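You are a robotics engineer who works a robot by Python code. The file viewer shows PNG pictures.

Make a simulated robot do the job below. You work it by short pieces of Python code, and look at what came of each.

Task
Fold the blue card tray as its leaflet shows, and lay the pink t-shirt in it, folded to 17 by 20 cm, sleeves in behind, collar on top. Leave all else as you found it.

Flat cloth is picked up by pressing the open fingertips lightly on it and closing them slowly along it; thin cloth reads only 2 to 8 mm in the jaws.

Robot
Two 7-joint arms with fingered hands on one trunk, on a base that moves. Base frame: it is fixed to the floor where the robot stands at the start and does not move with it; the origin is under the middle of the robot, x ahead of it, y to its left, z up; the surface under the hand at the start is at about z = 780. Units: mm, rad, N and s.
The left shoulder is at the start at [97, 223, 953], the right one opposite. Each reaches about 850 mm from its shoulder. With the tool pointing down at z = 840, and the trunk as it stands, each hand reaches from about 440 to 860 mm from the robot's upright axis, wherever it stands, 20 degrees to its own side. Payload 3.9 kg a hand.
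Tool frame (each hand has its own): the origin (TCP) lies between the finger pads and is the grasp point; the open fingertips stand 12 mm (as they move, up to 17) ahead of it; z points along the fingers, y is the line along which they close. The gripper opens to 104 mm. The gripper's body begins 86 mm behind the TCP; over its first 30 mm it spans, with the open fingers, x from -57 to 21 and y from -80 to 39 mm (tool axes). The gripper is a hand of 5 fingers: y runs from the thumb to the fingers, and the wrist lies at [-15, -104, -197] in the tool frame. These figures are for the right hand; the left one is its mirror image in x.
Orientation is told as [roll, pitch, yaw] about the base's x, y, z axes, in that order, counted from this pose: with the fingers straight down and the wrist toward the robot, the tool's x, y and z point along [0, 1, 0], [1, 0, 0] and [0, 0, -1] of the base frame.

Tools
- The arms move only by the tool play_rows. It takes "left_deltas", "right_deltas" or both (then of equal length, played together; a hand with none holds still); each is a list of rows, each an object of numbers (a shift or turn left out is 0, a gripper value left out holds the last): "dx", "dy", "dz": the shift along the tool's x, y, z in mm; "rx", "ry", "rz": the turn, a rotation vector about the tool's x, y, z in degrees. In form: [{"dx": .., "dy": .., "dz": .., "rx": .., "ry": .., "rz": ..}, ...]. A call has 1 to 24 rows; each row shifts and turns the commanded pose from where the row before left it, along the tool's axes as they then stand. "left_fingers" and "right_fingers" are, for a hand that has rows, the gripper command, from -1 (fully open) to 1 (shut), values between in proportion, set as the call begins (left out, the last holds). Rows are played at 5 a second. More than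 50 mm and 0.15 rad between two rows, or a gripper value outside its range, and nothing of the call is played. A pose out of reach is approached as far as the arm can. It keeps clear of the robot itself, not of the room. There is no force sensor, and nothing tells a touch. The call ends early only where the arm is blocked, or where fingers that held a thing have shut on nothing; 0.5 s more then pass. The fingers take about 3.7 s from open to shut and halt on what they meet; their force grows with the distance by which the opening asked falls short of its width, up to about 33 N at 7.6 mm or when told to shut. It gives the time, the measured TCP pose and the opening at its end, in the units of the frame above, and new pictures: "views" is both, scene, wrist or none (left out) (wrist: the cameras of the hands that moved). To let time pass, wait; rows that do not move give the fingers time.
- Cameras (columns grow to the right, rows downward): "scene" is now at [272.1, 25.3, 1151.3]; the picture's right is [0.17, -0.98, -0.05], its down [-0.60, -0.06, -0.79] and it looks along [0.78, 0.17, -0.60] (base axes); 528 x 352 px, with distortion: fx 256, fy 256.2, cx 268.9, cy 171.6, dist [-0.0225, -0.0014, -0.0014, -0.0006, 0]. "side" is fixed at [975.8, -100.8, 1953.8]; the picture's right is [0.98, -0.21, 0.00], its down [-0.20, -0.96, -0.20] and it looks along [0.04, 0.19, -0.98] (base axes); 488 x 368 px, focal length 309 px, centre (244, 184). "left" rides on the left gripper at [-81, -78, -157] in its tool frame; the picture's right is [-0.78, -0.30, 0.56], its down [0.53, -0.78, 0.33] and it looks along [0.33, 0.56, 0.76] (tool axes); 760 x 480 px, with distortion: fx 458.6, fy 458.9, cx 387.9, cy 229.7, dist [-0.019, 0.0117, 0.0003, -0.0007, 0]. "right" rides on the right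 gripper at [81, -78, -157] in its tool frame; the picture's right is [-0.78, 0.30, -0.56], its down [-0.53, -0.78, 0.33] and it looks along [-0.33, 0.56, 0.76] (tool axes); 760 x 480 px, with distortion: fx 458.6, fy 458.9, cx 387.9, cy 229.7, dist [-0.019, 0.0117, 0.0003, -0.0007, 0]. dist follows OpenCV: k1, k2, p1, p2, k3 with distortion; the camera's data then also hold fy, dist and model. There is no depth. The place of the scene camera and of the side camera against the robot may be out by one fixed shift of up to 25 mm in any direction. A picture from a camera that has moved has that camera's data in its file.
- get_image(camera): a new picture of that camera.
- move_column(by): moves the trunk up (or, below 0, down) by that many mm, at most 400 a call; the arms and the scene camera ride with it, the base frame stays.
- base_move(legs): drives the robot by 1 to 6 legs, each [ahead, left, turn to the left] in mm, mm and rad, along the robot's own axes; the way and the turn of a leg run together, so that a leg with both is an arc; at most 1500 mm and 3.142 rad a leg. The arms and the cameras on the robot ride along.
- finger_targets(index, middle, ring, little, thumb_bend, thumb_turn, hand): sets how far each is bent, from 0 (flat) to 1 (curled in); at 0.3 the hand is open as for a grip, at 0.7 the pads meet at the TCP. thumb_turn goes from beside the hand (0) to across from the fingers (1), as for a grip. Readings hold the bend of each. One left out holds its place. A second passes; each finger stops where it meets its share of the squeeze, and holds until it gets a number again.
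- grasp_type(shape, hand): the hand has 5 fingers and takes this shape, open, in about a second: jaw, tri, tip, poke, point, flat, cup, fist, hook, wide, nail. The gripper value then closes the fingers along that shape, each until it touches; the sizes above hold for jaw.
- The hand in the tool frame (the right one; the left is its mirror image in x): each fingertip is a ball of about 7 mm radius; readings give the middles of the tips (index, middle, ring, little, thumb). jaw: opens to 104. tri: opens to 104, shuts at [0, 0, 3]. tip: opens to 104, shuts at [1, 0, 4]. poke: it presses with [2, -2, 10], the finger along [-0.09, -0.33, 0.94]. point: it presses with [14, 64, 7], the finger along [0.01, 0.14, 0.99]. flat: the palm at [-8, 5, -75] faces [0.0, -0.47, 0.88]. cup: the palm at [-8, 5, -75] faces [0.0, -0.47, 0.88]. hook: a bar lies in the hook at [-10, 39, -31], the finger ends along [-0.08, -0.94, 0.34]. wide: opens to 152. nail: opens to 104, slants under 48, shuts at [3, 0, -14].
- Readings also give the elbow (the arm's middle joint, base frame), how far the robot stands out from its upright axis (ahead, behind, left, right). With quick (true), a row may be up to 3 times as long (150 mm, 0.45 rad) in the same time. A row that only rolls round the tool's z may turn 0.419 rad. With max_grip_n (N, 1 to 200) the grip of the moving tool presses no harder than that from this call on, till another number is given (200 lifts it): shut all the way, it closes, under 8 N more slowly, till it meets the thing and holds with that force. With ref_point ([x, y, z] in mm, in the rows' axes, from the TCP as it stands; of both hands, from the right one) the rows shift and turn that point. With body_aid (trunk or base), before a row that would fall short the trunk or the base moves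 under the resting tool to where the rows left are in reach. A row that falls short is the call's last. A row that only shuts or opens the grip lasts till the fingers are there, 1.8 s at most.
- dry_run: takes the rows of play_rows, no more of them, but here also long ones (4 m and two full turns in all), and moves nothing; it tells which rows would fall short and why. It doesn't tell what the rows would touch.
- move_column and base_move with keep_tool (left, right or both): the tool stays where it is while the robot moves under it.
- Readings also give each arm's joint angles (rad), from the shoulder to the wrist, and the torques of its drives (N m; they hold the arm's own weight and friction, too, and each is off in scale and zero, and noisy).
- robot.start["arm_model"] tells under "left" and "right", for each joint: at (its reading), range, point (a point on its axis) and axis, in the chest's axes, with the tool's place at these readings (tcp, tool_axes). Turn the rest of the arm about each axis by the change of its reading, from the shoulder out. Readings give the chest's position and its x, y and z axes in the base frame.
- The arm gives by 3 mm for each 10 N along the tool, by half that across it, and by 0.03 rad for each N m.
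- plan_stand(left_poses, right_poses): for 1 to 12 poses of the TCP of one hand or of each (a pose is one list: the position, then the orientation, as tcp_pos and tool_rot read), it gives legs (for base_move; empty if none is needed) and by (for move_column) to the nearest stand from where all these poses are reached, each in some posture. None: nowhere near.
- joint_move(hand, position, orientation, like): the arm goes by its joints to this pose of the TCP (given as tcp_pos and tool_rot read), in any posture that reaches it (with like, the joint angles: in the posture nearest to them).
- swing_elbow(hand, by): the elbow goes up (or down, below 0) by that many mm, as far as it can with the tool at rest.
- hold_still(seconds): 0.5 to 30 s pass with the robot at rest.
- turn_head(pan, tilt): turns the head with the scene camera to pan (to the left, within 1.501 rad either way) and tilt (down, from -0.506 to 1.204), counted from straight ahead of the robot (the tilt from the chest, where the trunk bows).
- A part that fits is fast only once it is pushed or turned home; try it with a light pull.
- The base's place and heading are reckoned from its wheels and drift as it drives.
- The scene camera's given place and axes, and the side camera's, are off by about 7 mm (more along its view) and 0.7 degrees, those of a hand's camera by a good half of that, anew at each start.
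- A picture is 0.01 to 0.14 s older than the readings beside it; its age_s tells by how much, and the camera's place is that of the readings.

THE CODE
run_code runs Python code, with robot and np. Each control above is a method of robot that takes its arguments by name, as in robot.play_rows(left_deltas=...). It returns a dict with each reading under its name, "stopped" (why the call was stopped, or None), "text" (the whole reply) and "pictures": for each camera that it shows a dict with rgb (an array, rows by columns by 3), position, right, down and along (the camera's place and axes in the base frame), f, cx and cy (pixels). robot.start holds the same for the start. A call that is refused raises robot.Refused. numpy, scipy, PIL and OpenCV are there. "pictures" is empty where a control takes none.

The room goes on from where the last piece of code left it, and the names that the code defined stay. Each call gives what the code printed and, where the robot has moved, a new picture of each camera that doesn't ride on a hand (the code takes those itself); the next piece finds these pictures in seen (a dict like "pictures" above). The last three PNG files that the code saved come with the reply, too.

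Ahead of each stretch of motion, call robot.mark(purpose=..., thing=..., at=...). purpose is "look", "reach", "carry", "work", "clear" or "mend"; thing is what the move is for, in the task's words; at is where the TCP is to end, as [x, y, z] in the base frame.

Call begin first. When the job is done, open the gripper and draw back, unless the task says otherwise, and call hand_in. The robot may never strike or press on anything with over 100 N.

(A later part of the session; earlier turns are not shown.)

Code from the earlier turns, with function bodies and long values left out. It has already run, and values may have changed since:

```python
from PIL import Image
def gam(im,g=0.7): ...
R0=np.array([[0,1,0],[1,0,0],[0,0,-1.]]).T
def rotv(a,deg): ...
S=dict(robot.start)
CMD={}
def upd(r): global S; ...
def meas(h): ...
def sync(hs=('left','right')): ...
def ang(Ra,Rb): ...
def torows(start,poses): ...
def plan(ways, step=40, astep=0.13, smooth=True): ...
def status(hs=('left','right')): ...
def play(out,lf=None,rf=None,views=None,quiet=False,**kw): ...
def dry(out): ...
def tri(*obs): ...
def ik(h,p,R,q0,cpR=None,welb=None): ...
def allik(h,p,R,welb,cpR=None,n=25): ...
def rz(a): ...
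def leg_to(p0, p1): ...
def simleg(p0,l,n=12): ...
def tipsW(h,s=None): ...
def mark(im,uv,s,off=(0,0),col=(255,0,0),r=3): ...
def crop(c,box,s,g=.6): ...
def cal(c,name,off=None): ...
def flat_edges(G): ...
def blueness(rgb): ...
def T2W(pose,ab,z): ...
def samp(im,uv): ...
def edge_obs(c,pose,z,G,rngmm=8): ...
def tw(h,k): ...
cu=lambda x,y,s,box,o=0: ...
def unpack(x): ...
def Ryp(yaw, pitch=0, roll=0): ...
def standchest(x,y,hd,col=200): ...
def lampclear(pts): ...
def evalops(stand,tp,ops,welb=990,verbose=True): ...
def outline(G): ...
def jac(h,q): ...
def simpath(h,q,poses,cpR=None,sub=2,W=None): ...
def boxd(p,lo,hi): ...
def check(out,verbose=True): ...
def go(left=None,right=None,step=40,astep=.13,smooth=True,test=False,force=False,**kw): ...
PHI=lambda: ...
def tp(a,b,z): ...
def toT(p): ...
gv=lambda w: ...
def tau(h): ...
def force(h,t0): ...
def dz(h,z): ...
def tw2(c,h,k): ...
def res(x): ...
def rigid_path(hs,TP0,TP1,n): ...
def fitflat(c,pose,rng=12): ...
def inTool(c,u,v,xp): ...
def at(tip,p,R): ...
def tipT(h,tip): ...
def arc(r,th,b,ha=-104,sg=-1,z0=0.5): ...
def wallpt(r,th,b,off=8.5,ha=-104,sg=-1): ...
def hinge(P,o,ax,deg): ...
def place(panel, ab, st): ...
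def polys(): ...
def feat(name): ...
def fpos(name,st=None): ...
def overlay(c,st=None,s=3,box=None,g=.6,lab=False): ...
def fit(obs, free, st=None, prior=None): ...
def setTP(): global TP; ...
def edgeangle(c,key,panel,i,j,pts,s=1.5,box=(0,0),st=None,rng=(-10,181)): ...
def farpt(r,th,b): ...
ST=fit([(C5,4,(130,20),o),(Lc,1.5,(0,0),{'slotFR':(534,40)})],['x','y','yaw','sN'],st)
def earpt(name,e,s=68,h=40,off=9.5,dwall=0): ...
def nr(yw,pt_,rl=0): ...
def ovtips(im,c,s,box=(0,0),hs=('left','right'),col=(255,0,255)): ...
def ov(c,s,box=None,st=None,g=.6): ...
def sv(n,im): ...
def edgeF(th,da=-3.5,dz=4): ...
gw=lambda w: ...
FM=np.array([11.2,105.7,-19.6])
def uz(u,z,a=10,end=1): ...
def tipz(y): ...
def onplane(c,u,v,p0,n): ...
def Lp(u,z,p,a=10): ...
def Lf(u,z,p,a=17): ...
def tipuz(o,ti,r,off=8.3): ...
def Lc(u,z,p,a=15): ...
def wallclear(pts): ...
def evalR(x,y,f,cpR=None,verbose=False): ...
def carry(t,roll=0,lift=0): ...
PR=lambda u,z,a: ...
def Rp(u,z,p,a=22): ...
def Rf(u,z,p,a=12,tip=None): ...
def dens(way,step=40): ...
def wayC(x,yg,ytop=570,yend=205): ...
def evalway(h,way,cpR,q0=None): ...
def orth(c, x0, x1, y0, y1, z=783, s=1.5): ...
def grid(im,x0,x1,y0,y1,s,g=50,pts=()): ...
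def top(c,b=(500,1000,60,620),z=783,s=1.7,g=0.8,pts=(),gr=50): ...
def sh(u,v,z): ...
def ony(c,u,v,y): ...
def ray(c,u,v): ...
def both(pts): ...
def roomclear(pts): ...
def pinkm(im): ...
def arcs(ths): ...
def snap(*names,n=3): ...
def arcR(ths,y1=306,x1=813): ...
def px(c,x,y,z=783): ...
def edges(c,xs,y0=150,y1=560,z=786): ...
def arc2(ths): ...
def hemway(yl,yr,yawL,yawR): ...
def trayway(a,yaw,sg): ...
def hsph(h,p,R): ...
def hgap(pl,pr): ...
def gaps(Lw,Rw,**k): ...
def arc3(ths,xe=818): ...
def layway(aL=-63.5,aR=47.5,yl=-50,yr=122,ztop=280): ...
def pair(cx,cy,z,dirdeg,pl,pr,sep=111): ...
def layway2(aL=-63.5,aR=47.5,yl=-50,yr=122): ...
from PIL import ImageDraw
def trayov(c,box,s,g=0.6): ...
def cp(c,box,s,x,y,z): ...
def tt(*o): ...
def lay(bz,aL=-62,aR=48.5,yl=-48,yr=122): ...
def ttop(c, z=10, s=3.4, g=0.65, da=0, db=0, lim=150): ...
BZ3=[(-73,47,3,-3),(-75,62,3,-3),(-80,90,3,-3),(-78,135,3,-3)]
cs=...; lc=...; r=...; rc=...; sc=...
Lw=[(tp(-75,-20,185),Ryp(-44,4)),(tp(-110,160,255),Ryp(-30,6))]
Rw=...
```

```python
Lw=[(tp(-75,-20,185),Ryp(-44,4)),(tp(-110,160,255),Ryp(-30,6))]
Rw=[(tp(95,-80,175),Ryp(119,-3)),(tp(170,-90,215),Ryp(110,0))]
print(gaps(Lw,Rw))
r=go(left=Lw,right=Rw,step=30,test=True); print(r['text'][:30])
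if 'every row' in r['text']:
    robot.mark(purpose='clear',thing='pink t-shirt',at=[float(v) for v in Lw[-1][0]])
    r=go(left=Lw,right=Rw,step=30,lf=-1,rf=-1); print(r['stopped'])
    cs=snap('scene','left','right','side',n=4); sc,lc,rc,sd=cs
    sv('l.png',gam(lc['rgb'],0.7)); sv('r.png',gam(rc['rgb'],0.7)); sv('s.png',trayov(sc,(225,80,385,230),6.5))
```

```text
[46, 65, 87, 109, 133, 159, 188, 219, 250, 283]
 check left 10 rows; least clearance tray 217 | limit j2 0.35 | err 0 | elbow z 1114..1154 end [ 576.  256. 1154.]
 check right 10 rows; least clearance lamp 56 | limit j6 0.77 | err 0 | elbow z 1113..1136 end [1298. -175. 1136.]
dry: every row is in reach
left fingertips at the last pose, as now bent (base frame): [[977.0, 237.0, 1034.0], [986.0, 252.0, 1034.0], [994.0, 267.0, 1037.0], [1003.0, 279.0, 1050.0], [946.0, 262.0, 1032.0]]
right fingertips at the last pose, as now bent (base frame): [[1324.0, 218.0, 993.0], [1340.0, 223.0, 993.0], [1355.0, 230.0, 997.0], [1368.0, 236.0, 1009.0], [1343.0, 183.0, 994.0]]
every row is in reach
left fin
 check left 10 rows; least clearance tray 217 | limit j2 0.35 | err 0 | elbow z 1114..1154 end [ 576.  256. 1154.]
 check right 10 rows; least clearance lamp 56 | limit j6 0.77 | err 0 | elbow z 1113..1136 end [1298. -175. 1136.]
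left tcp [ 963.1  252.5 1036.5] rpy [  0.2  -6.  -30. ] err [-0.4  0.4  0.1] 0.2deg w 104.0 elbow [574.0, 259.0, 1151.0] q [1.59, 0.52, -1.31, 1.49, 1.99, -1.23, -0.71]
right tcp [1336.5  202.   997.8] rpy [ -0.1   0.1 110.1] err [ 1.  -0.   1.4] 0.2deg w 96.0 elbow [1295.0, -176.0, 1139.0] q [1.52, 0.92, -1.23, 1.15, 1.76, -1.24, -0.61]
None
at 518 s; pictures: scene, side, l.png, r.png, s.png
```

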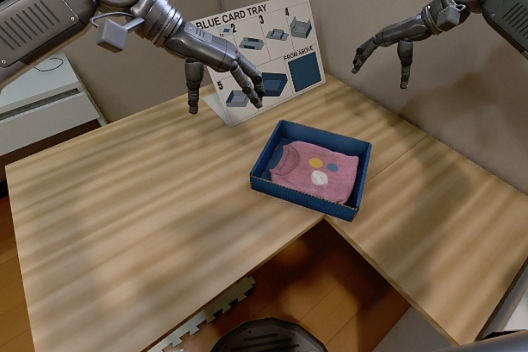

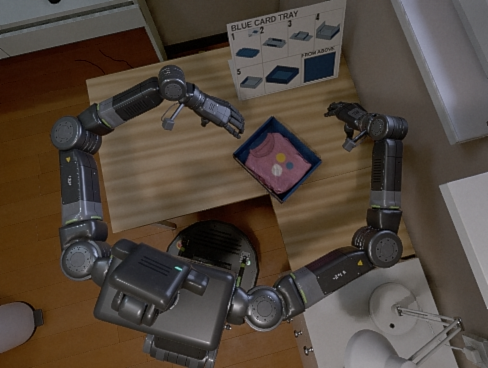

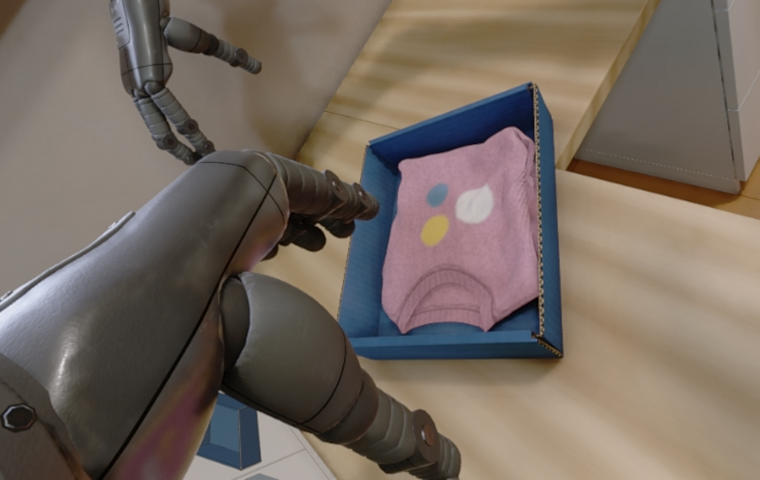

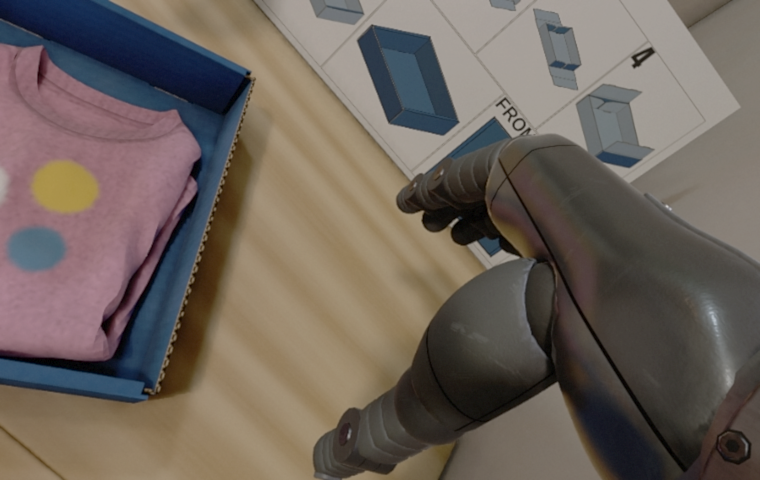

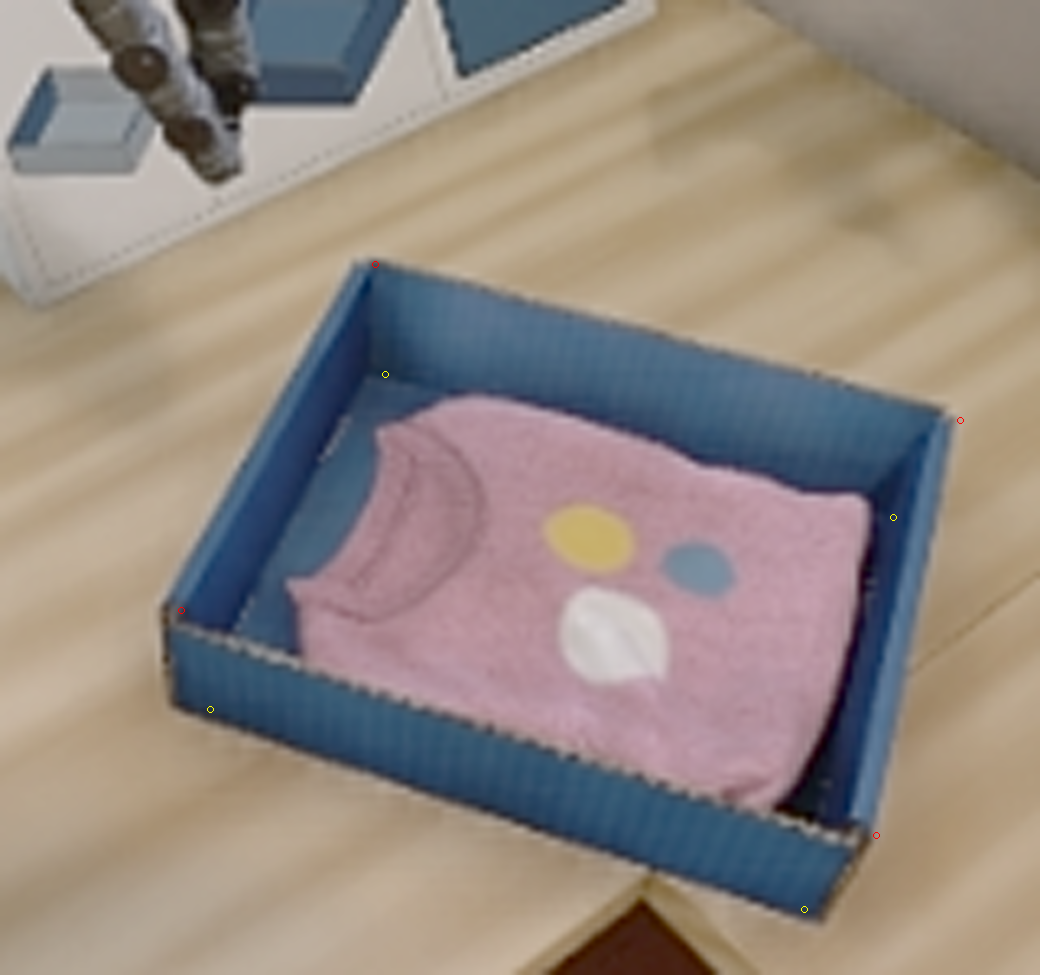

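```python
cs=snap('scene','left','right','side',n=5); sc,lc,rc,sd=cs
sv('a.png',ttop(lc,z=18)); sv('b.png',ttop(rc,z=18)); sv('c.png',ttop(sd,z=18))
```

```text
at 523 s; pictures: a.png, b.png, c.png
```

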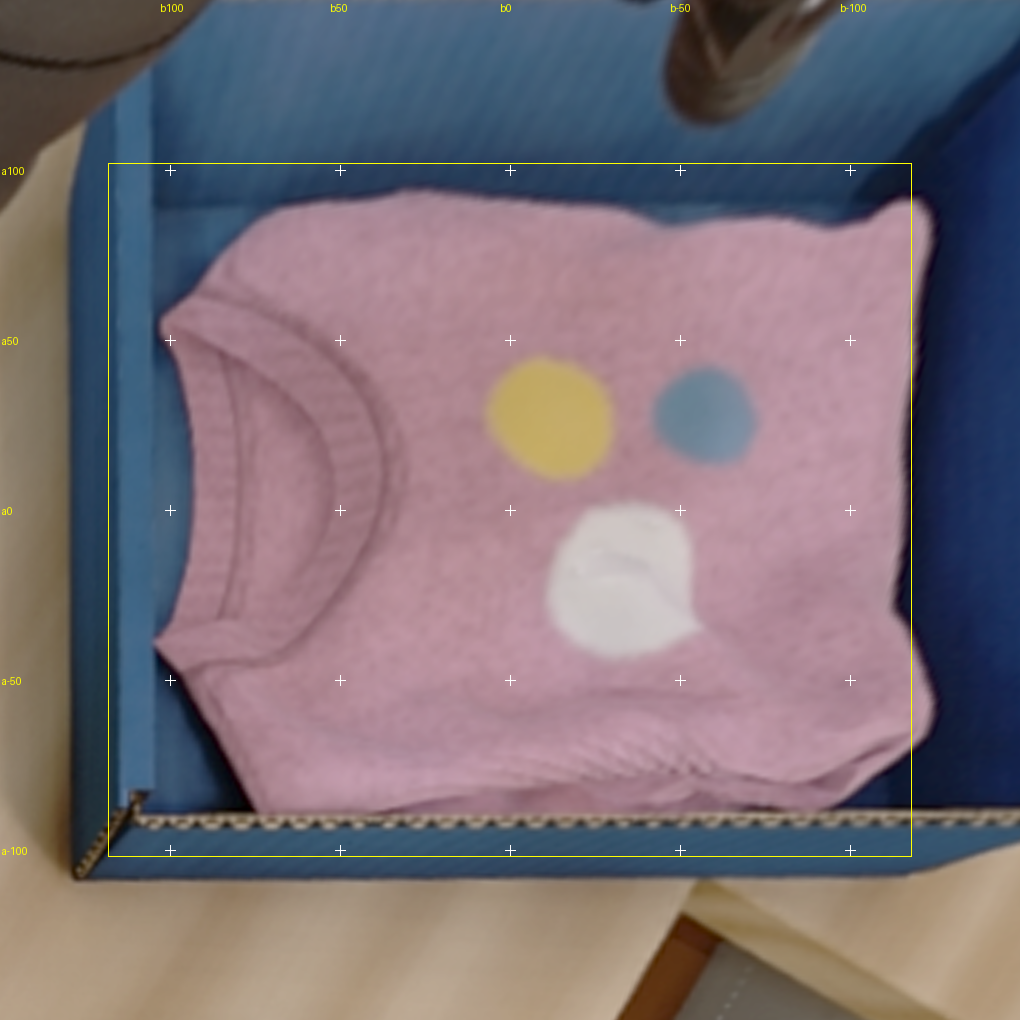

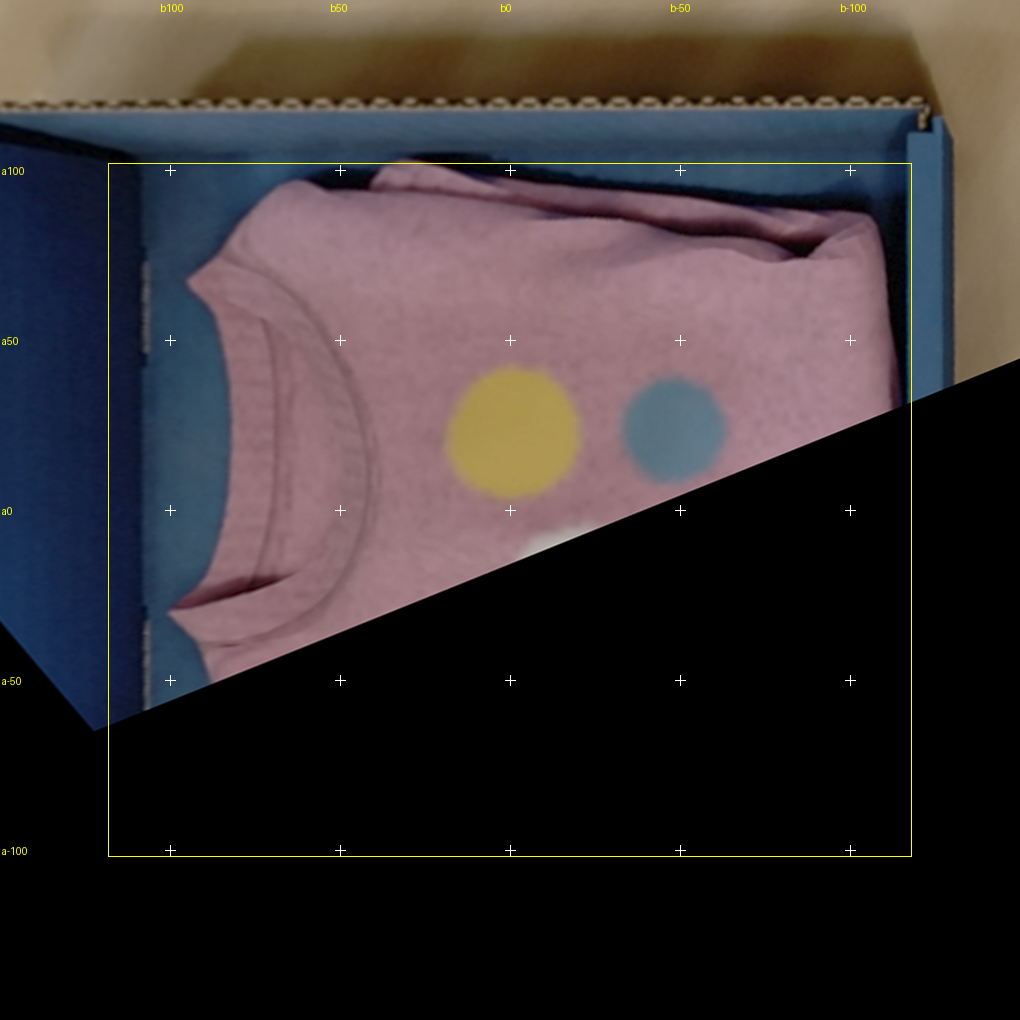

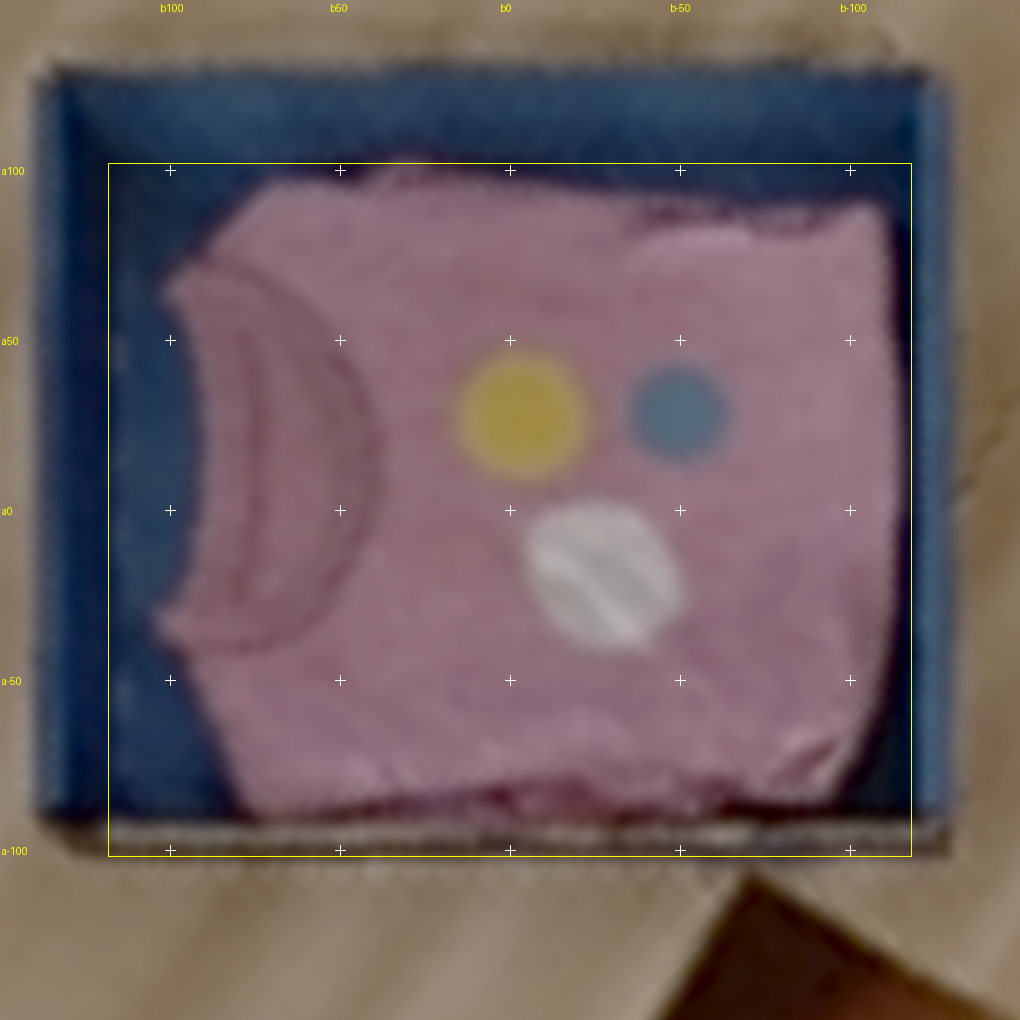

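```python
for nm,c in (('L',lc),('R',rc),('S',sc),('side',sd)): print(nm,np.round(toT(np.array([c['position']]))[0]))
def tv(c,x,y,z=18,s=3.4,lim=150):
    a=lim-y/s; b=lim-x/s; u,v=px(c,*tp(a,b,z)); return (c,u,v)
def T3(*o):
    p,e=tri(*o); return np.round(toT(np.array([p]))[0],1),e.round(1)
print('collar far tip',T3(tv(lc,160,325),tv(rc,187,282)))
print('collar near tip',T3(tv(lc,154,643),tv(rc,168,613)))
print('yellow',T3(tv(lc,550,418),tv(rc,512,431)),'blue',T3(tv(lc,705,415),tv(rc,674,430)))
print('far shoulder',T3(tv(lc,280,210),tv(rc,290,183)))
print('far fold corner',T3(tv(lc,915,202),tv(rc,868,220)))
sv('a.png',crop(lc,(370,100,580,350),4.2,0.6)); sv('b.png',crop(rc,(0,20,280,410),2.7,0.6)); sv('c.png',crop(sd,(228,110,328,210),10,0.6))
```

```text
L [-228.  210.  405.]
R [  74. -148.  374.]
S [-439.  -46.  539.]
side [-303. -141. 1170.]
collar far tip (array([ 65.1, 100.8,   6.5]), array([2.4, 2.4]))
collar near tip (array([-33.9, 103.9,  10.9]), array([2.1, 2.1]))
yellow (array([23. , -5.7, 26.8]), array([2., 2.])) blue (array([ 23.7, -51.3,  25.9]), array([1.2, 1.2]))
far shoulder (array([95. , 66.4, 12.3]), array([2.1, 2.1]))
far fold corner (array([  83.2, -108.2,   29.4]), array([2.3, 2.3]))
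at 523 s; pictures: a.png, b.png, c.png
```

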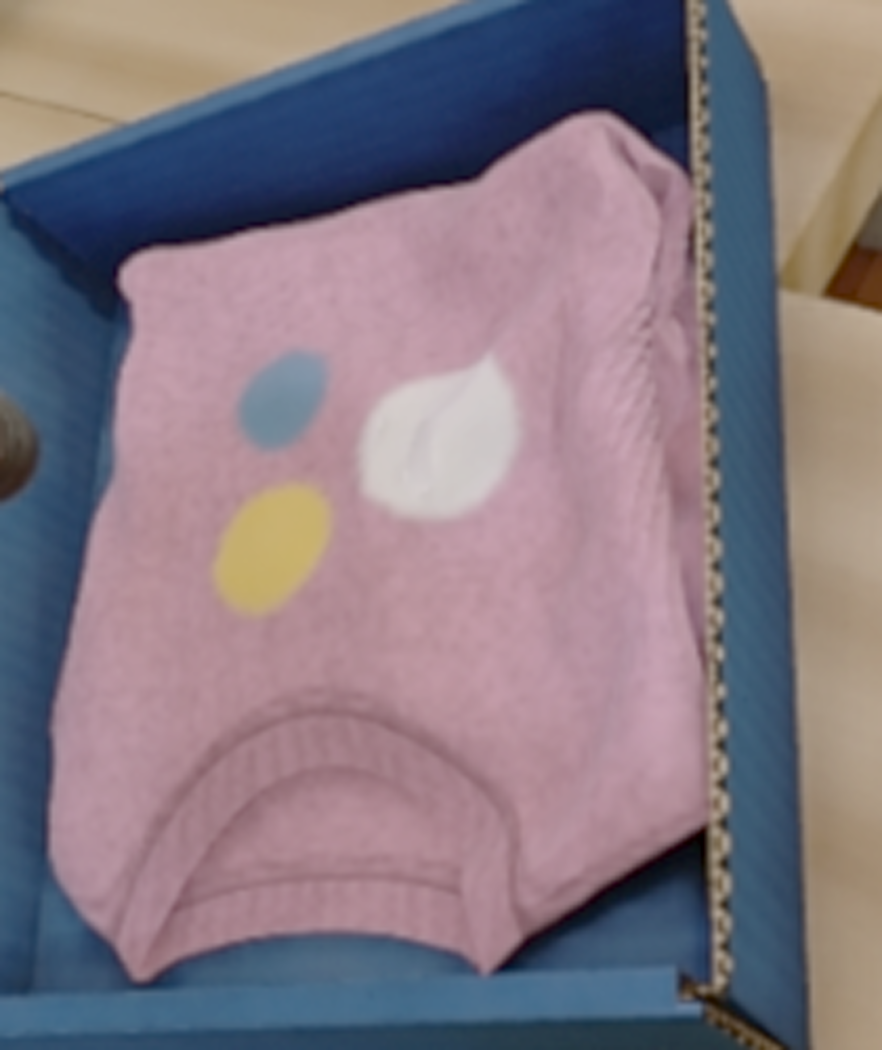

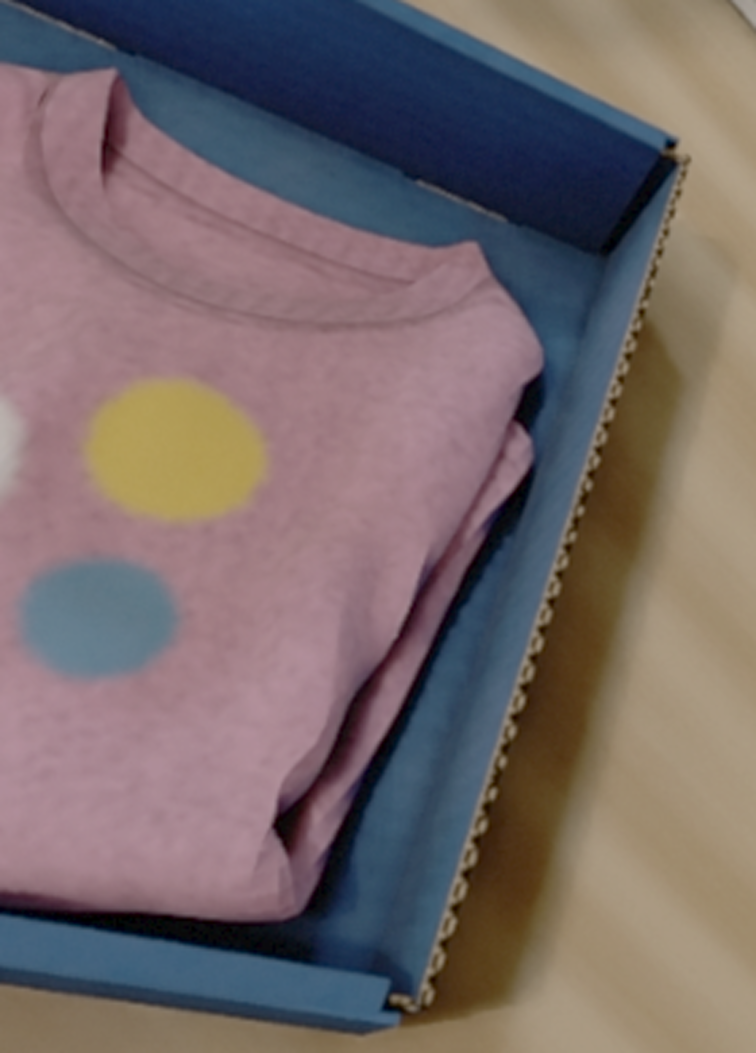

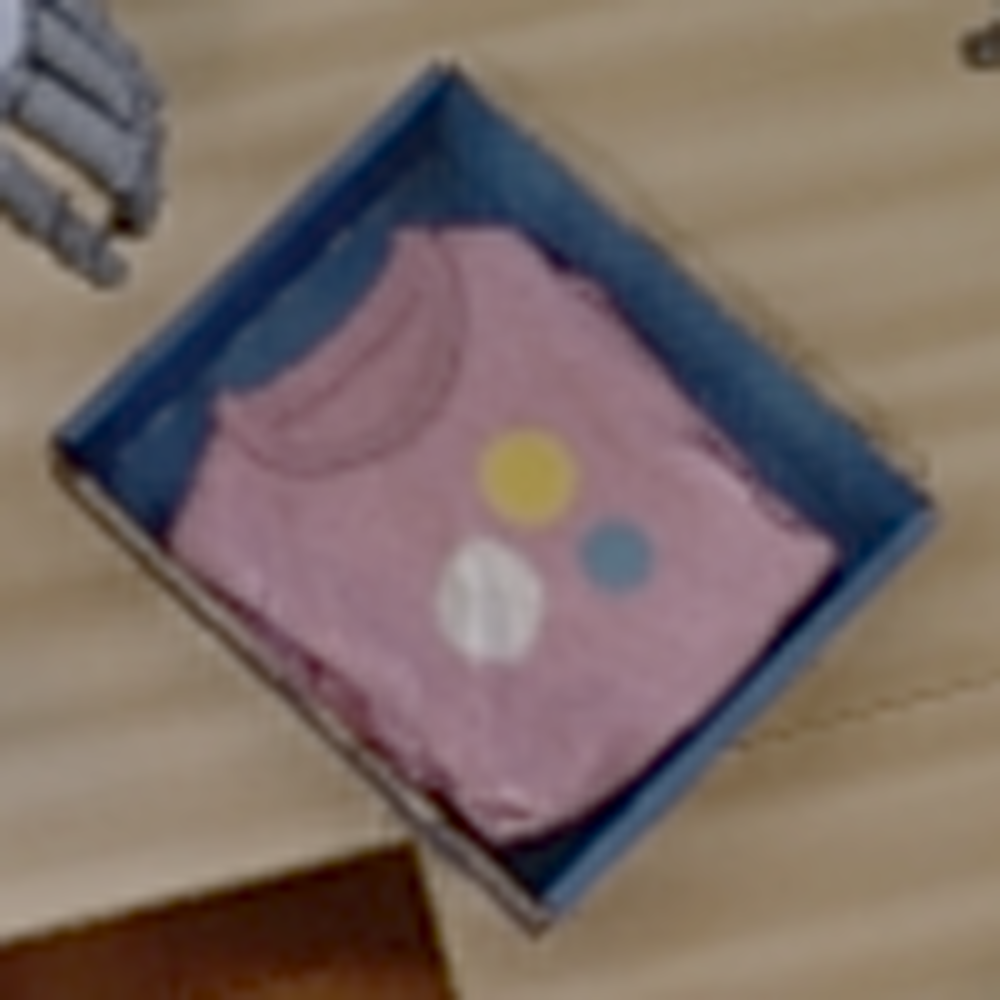

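```python
Rw=[(tp(85,-55,205),Ryp(125,0))]
r=go(right=Rw,step=30,test=True); print(r['text'][:30], hgap(CMD['left'],Rw[0]))
if 'every row' in r['text']:
    robot.mark(purpose='look',thing='pink t-shirt',at=[float(v) for v in Rw[-1][0]])
    r=go(right=Rw,step=30); print(r['stopped'])
    rc0=rc
    cs=snap('scene','left','right','side',n=4); sc,lc,rc,sd=cs
    sv('r.png',gam(rc['rgb'],0.7)); sv('b.png',ttop(rc,z=15)); print(np.round(toT(np.array([rc['position']]))[0]))
```

```text
check right 4 rows; least clearance lamp 74 | limit j6 0.77 | err 0 | elbow z 1127..1134 end [1301. -191. 1127.]
dry: every row is in reach
right fingertips at the last pose, as now bent (base frame): [[1208.0, 227.0, 984.0], [1221.0, 238.0, 983.0], [1235.0, 248.0, 987.0], [1249.0, 254.0, 1006.0], [1280.0, 135.0, 985.0]]
every row is in reach
right fi 198.1346860250455
 check right 4 rows; least clearance lamp 74 | limit j6 0.77 | err 0 | elbow z 1127..1134 end [1301. -191. 1127.]
right tcp [1246.3  182.5  987.1] rpy [ -0.2   0.2 124.8] err [ 0.8 -0.9  0.7] 0.4deg w 96.0 elbow [1299.0, -194.0, 1131.0] q [1.47, 0.97, -1.24, 1.45, 1.82, -1.23, -0.63]
None
[   7. -136.  364.]
at 529 s; pictures: scene, side, r.png, b.png
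```

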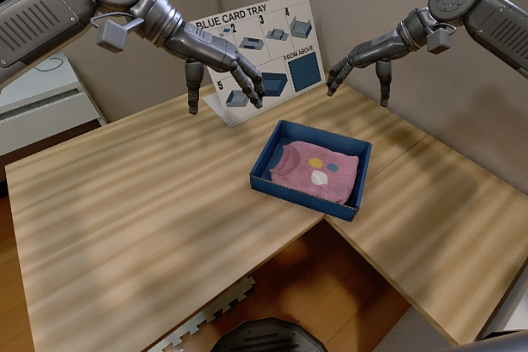

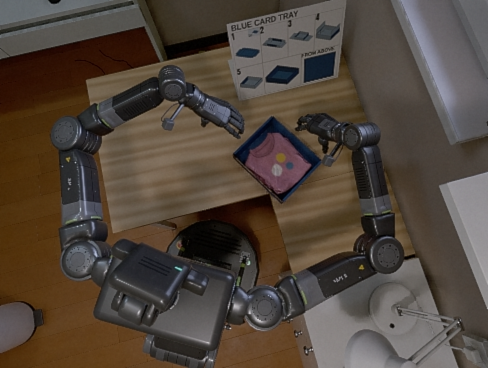

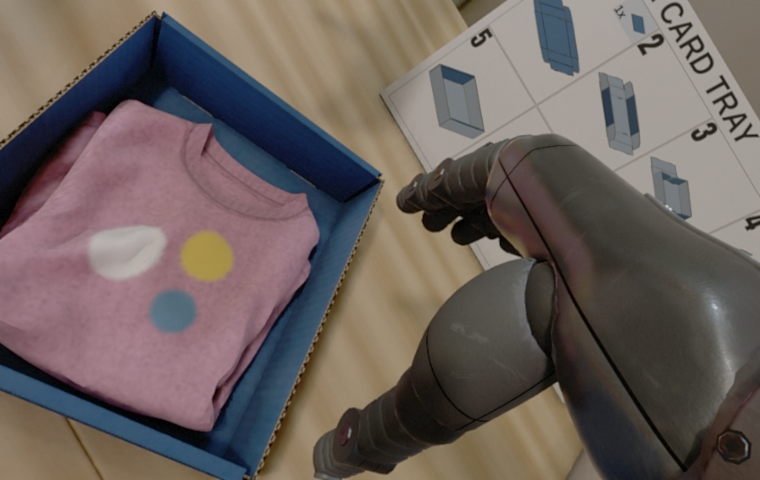

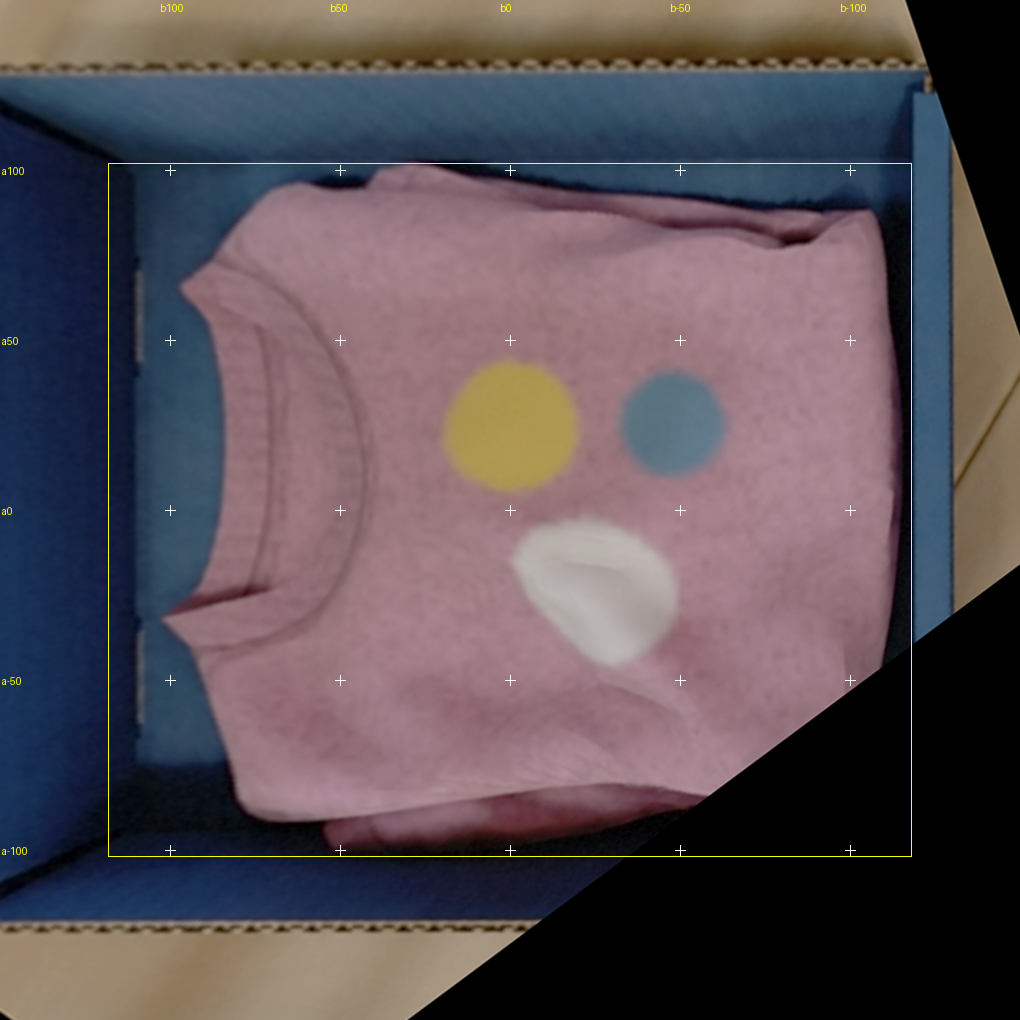

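```python
YT=ST['yaw']
def pad(a,b,z,dyaw=0,pitch=-61,tilt=0,tip=None):
    # pose of the left TCP that puts the flat hand's middle fingertip centre at tray (a,b,z); tilt>0: fingers point toward +b
    tip=FM if tip is None else tip
    R_=rotv([0,0,1],YT+dyaw)@rotv([1,0,0],tilt)@rotv([0,1,0],-pitch)@R0
    return (tp(a,b,z)-R_@tip,R_)
for tilt in (0,-8,-15):
  for pitch in (-60,):
    near=[(tp(-120,80,250),Ryp(0,-25)),pad(-93,-66,110,0,pitch,tilt),pad(-93,-66,11,0,pitch,tilt),pad(-80,0,11,8,pitch,tilt),pad(-68,48,11,8,pitch,tilt),pad(-75,48,110,4,pitch,tilt)]
    far=[pad(96,-66,110,0,-63,tilt),pad(96,-66,11,0,-63,tilt),pad(74,45,11,-8,-63,tilt),pad(80,45,110,-4,-63,tilt)]
    print(tilt,pitch); check(plan({'left':near},35,.13,True)); check(plan({'left':near+far},35,.13,True))
    o=simpath('left',S['left_joint angles'],plan({'left':near+far},35,.13,True)['left'])
    Q_=np.array([x[0] for x in o]); print(np.round(Q_.min(0),2),np.round(Q_.max(0),2))
```

```text
0 -60
 check left 24 rows; least clearance tray 156 | limit j2 0.00 | err 23 | elbow z 1128..1241 end [ 791.  178. 1188.]
 check left 40 rows; least clearance desk 60 | limit j1 0.00 | err 1015 | elbow z 858..1241 end [ 581. -386. 1064.]
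[-1.1 -0.4 -2.6  0.  -2.9 -2.  -1.1] [3.  2.6 2.5 2.5 2.1 2.  3. ]
-8 -60
 check left 24 rows; least clearance tray 154 | limit j2 0.05 | err 0 | elbow z 1126..1238 end [ 770.  195. 1184.]
 check left 40 rows; least clearance desk -72 | limit j1 0.00 | err 1058 | elbow z 889..1238 end [ 581. -386. 1064.]
[-1.1 -0.4 -2.6  0.  -2.9 -2.  -3. ] [ 1.9  1.5 -0.6  2.5  2.4 -1.2  3. ]
-15 -60
 check left 24 rows; least clearance tray 147 | limit j2 0.14 | err 0 | elbow z 1117..1238 end [ 752.  208. 1174.]
 check left 40 rows; least clearance desk -72 | limit j1 0.00 | err 1115 | elbow z 849..1252 end [ 581. -386. 1064.]
[-1.1 -0.4 -2.6  0.  -1.9 -2.  -0.6] [2.3 1.4 2.6 2.5 2.9 2.  3. ]
at 529 s; pictures: none, as the robot has not moved
```

```python
robot.mark(purpose='reach',thing='pink t-shirt',at=[float(v) for v in pad(-93,-66,11,0,-60,-15)[0]])
r=robot.grasp_type(shape='flat',hand='left'); upd(r); print(r['stopped'],r['left_bend'],r['left_fingertips'])
TF=np.array(r['left_fingertips'])
for tilt in (-12,-16,-20):
    p,R_=pad(-93,-66,11,0,-60,tilt,tip=TF[1]); print(tilt,np.round(toT(p+TF@R_.T),1).tolist(), 'wrist',np.round(toT(np.array([p+R_@[15,-104,-197],p+R_@[-81,-78,-157]]))).tolist())
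```

```text
None [0.02, 0.04, 0.03, 0.01, 0.33, 0.16] [[-11.2, 92.7, -20.1], [10.7, 101.1, -13.6], [32.1, 95.1, -20.5], [53.0, 75.1, -35.3], [-47.0, 52.0, -45.0]]
-12 [[-91.6, -85.2, 25.8], [-93.0, -66.0, 11.0], [-90.0, -43.3, 15.0], [-87.2, -17.7, 34.8], [-90.4, -110.3, 79.9]] wrist [[-37.0, -6.0, 274.0], [-58.0, -109.0, 252.0]]
-16 [[-91.6, -84.2, 27.2], [-93.0, -66.0, 11.0], [-90.0, -43.0, 13.4], [-87.2, -16.1, 31.4], [-90.4, -105.4, 82.9]] wrist [[-37.0, 12.0, 269.0], [-58.0, -92.0, 254.0]]
-20 [[-91.6, -83.0, 28.4], [-93.0, -66.0, 11.0], [-90.0, -42.9, 11.8], [-87.2, -14.8, 27.9], [-90.4, -100.3, 85.4]] wrist [[-37.0, 30.0, 263.0], [-58.0, -75.0, 255.0]]
at 530 s; pictures: scene, side
```

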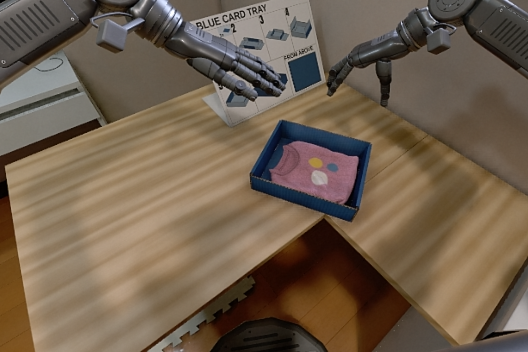

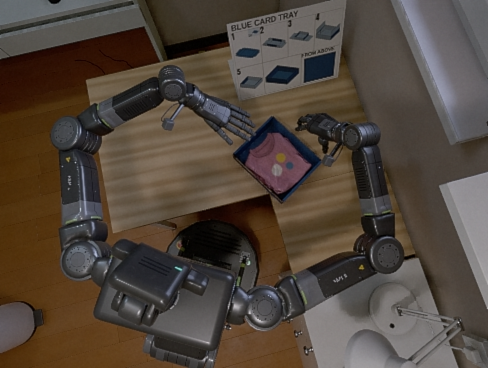

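```python
TM=TF[1].copy()
def padn(a,b,z,dyaw=0,pitch=-51,tilt=-17): return pad(a,b,z,dyaw,pitch,tilt,tip=TM)
p,R_=padn(-93,-66,11); print(np.round(toT(p+TF@R_.T),1).tolist(),np.round(toT(np.array([p+R_@[15,-104,-197],p+R_@[-81,-78,-157]]))).tolist())
p1_=(tp(-125,60,225),Ryp(-2,-20,-8))
Lw=[p1_,padn(-92,-60,135,-3),padn(-92,-64,80)]
full=Lw+[padn(-93,-64,11),padn(-80,0,11,8),padn(-68,48,11,8),padn(-75,48,110,4)]
check(plan({'left':full},35,.13,True))
out=plan({'left':full},35,.13,True)
print([int(hgap(q,CMD['right'])) for q in out['left']])
print([np.round(toT(q[0]+TF@q[1].T)[1]).tolist() for q in out['left'][:14]])
r=go(left=Lw,step=35,test=True); print(r['text'][:300])
```

```text
[[-93.2, -83.8, 27.6], [-93.0, -66.0, 11.0], [-91.4, -42.9, 13.4], [-92.5, -15.6, 31.0], [-99.5, -104.2, 83.3]] [[-80.0, 18.0, 273.0], [-94.0, -87.0, 257.0]]
 check left 24 rows; least clearance tray 148 | limit j2 0.27 | err 0 | elbow z 1123..1212 end [ 713.  228. 1179.]
[183, 171, 160, 150, 143, 137, 130, 125, 124, 104, 85, 66, 63, 67, 87, 98, 108, 118, 113, 114, 118, 120, 124, 132]
[[-50.0, 63.0, 266.0], [-44.0, 51.0, 253.0], [-39.0, 40.0, 240.0], [-37.0, 30.0, 227.0], [-36.0, 21.0, 214.0], [-38.0, 12.0, 202.0], [-43.0, -1.0, 190.0], [-52.0, -16.0, 180.0], [-63.0, -32.0, 169.0], [-74.0, -46.0, 159.0], [-84.0, -56.0, 148.0], [-92.0, -60.0, 135.0], [-92.0, -63.0, 113.0], [-92.0, -64.0, 80.0]]
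 check left 14 rows; least clearance tray 217 | limit j2 0.29 | err 0 | elbow z 1161..1212 end [ 770.  196. 1162.]
dry: every row is in reach
left fingertips at the last pose, as now bent (base frame): [[1115.0, 62.0, 878.0], [1110.0, 82.0, 861.0], [1095.0, 100.0, 863.0], [1076.0, 121.0, 880.0], [1120.0, 49.0, 928.0]]
every row is in reach
left fingertips at the last pose, as now bent (base frame): [[1115.0, 62.0, 878.0], [1110.0, 82.0, 861.0], [1095.0, 100.0, 863.0], [1076.0, 121.0, 880.0], [1120.0, 49.0, 928.0]]
at 532 s; pictures: scene, side
```

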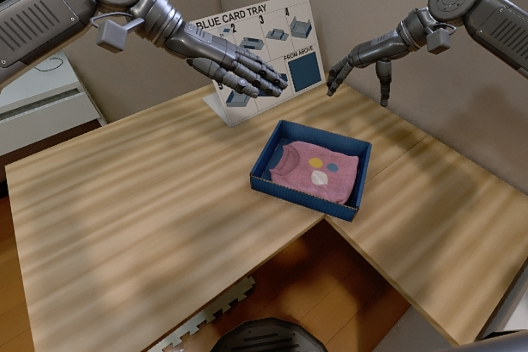

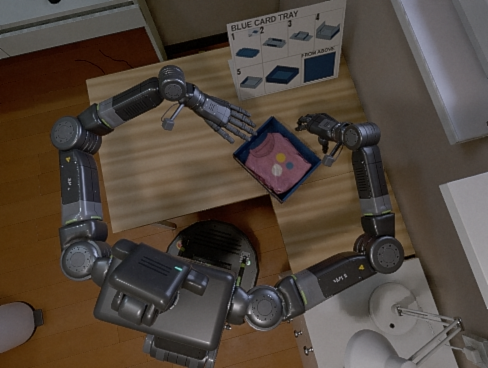

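```python
r=go(left=Lw,step=35); print(r['stopped'],S['left_bend'],S['left_fingertips'])
TF=np.array(S['left_fingertips']); print(np.round(toT(tipsW('left')),1).tolist())
cs=snap('scene','left','right','side',n=3); sc,lc,rc,sd=cs
def mk(c,pts,g=0.7):
    im=Image.fromarray(gam(c['rgb'],g)); d=ImageDraw.Draw(im)
    for p in pts:
        u,v=px(c,*p); d.ellipse([u-2,v-2,u+2,v+2],outline='red')
    return np.array(im)
tw_=list(tipsW('left'))
wall=[tp(-104,b,63) for b in range(-120,121,40)]
sv('l.png',mk(lc,tw_+wall)); sv('r.png',mk(rc,tw_+wall)); sv('s.png',trayov(sc,(225,80,385,230),6.5))
```

```text
check left 14 rows; least clearance tray 217 | limit j2 0.29 | err 0 | elbow z 1161..1212 end [ 770.  196. 1162.]
left tcp [1036.6   43.6  931. ] rpy [-25.5  48.2  14.6] err [-0.2  0.  -0.5] 0.3deg w 0.0 elbow [766.0, 198.0, 1141.0] q [1.58, -0.11, -1.62, 1.23, 1.92, -1.48, 0.75]
None [0.01, 0.0, 0.01, 0.0, 0.7, 0.0] [[-11.7, 93.3, -20.6], [10.8, 105.8, -20.3], [32.9, 96.3, -23.8], [55.2, 76.3, -36.5], [-40.3, 57.0, -45.7]]
[[-91.6, -81.9, 95.8], [-84.1, -63.1, 79.9], [-87.3, -39.2, 82.7], [-90.1, -11.1, 98.9], [-94.9, -96.6, 146.2]]
at 540 s; pictures: scene, side, l.png, r.png, s.png
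```

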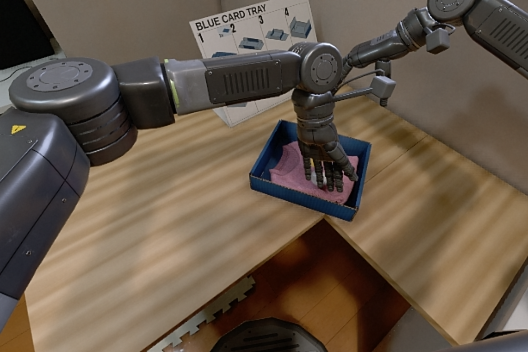

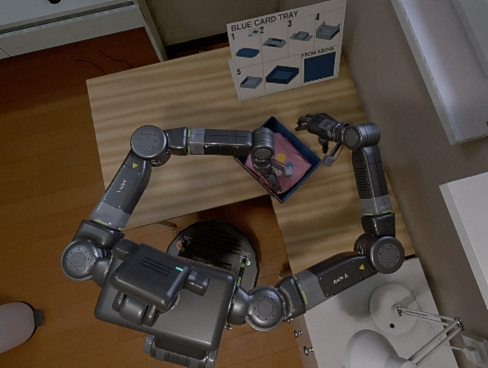

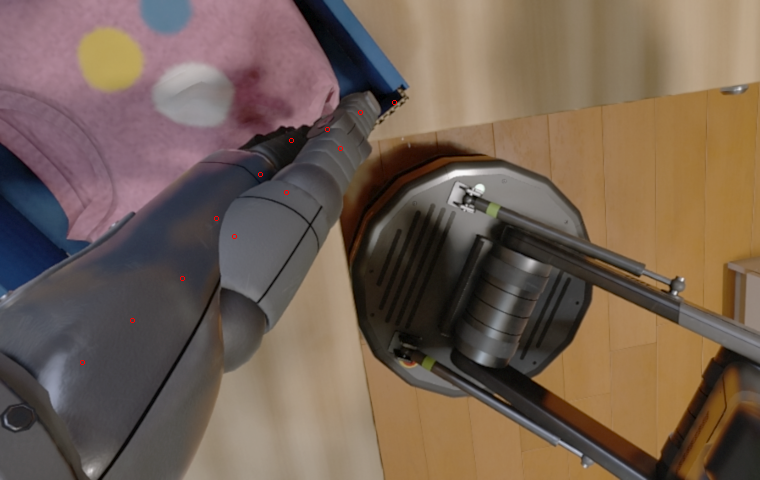

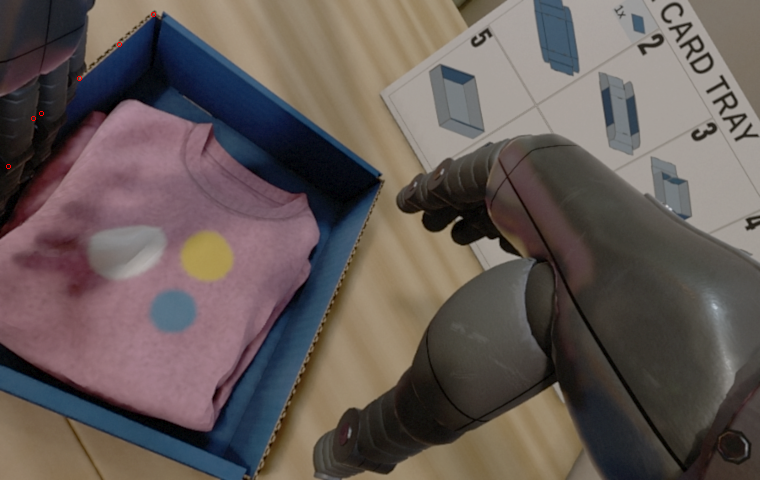

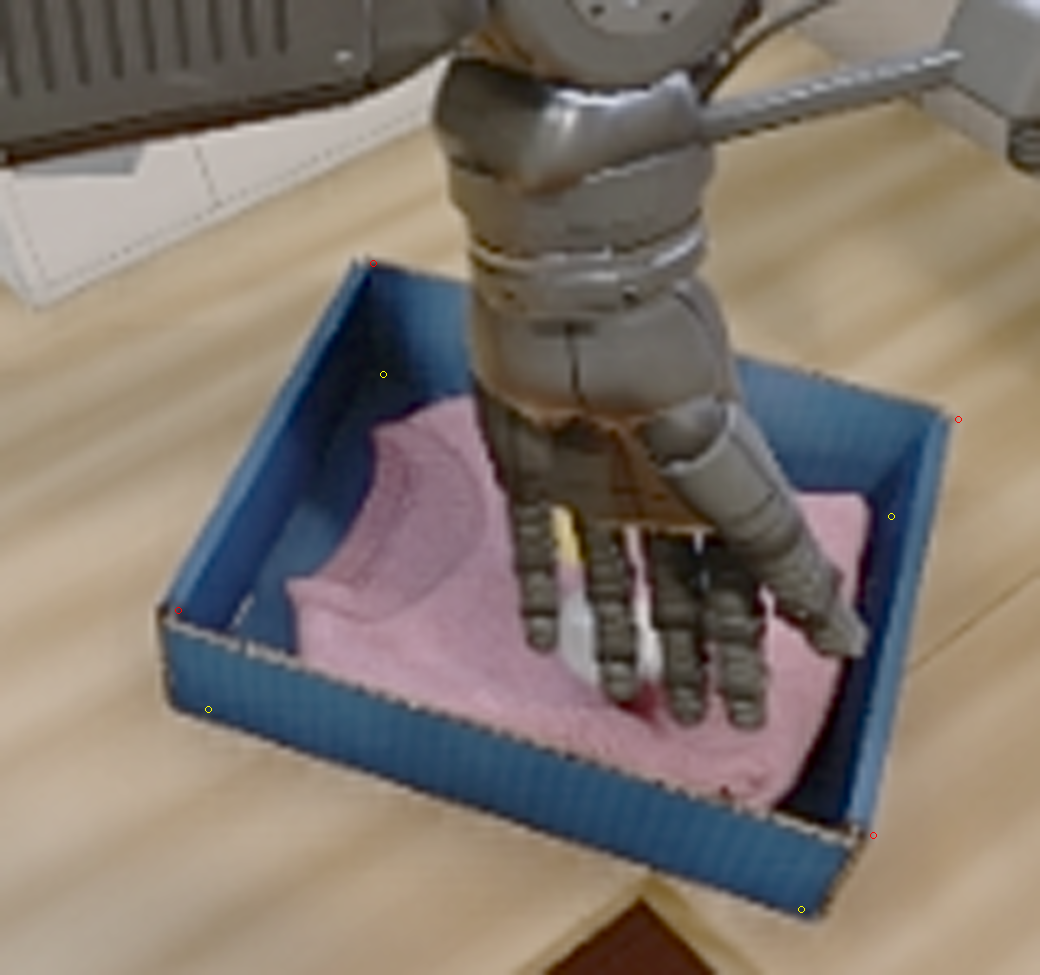

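```python
TM=TF[1].copy()
for pitch in (-56,-59,-62):
    for dy in (0,3):
        p,R_=padn(-91,-64,11,dy,pitch,-17); print(pitch,dy,np.round(toT(p+TF@R_.T),1).tolist())
sv('l.png',crop(lc,(200,40,430,210),4.5,0.55)); sv('r.png',crop(rc,(0,40,200,300),4,0.5)); sv('a.png',ttop(lc,z=20))
print(np.round(toT(np.array([lc['position']]))))
```

```text
-56 0 [[-97.7, -82.4, 27.6], [-91.0, -64.0, 11.0], [-93.4, -40.0, 13.9], [-94.1, -11.7, 30.1], [-97.2, -96.9, 78.2]]
-56 3 [[-96.8, -82.8, 27.6], [-91.0, -64.0, 11.0], [-94.7, -40.1, 13.9], [-96.8, -12.0, 30.1], [-95.5, -97.2, 78.2]]
-59 0 [[-97.2, -82.3, 28.0], [-91.0, -64.0, 11.0], [-92.9, -40.0, 14.0], [-92.3, -11.7, 30.2], [-94.4, -96.8, 78.5]]
-59 3 [[-96.2, -82.6, 28.0], [-91.0, -64.0, 11.0], [-94.1, -40.1, 14.0], [-95.0, -11.8, 30.2], [-92.6, -96.9, 78.5]]
-62 0 [[-96.6, -82.2, 28.3], [-91.0, -64.0, 11.0], [-92.4, -39.9, 14.1], [-90.5, -11.7, 30.2], [-91.5, -96.8, 78.5]]
-62 3 [[-95.6, -82.5, 28.3], [-91.0, -64.0, 11.0], [-93.6, -40.0, 14.1], [-93.3, -11.7, 30.2], [-89.8, -96.8, 78.5]]
[[-93. -87. 330.]]
at 540 s; pictures: l.png, r.png, a.png
```

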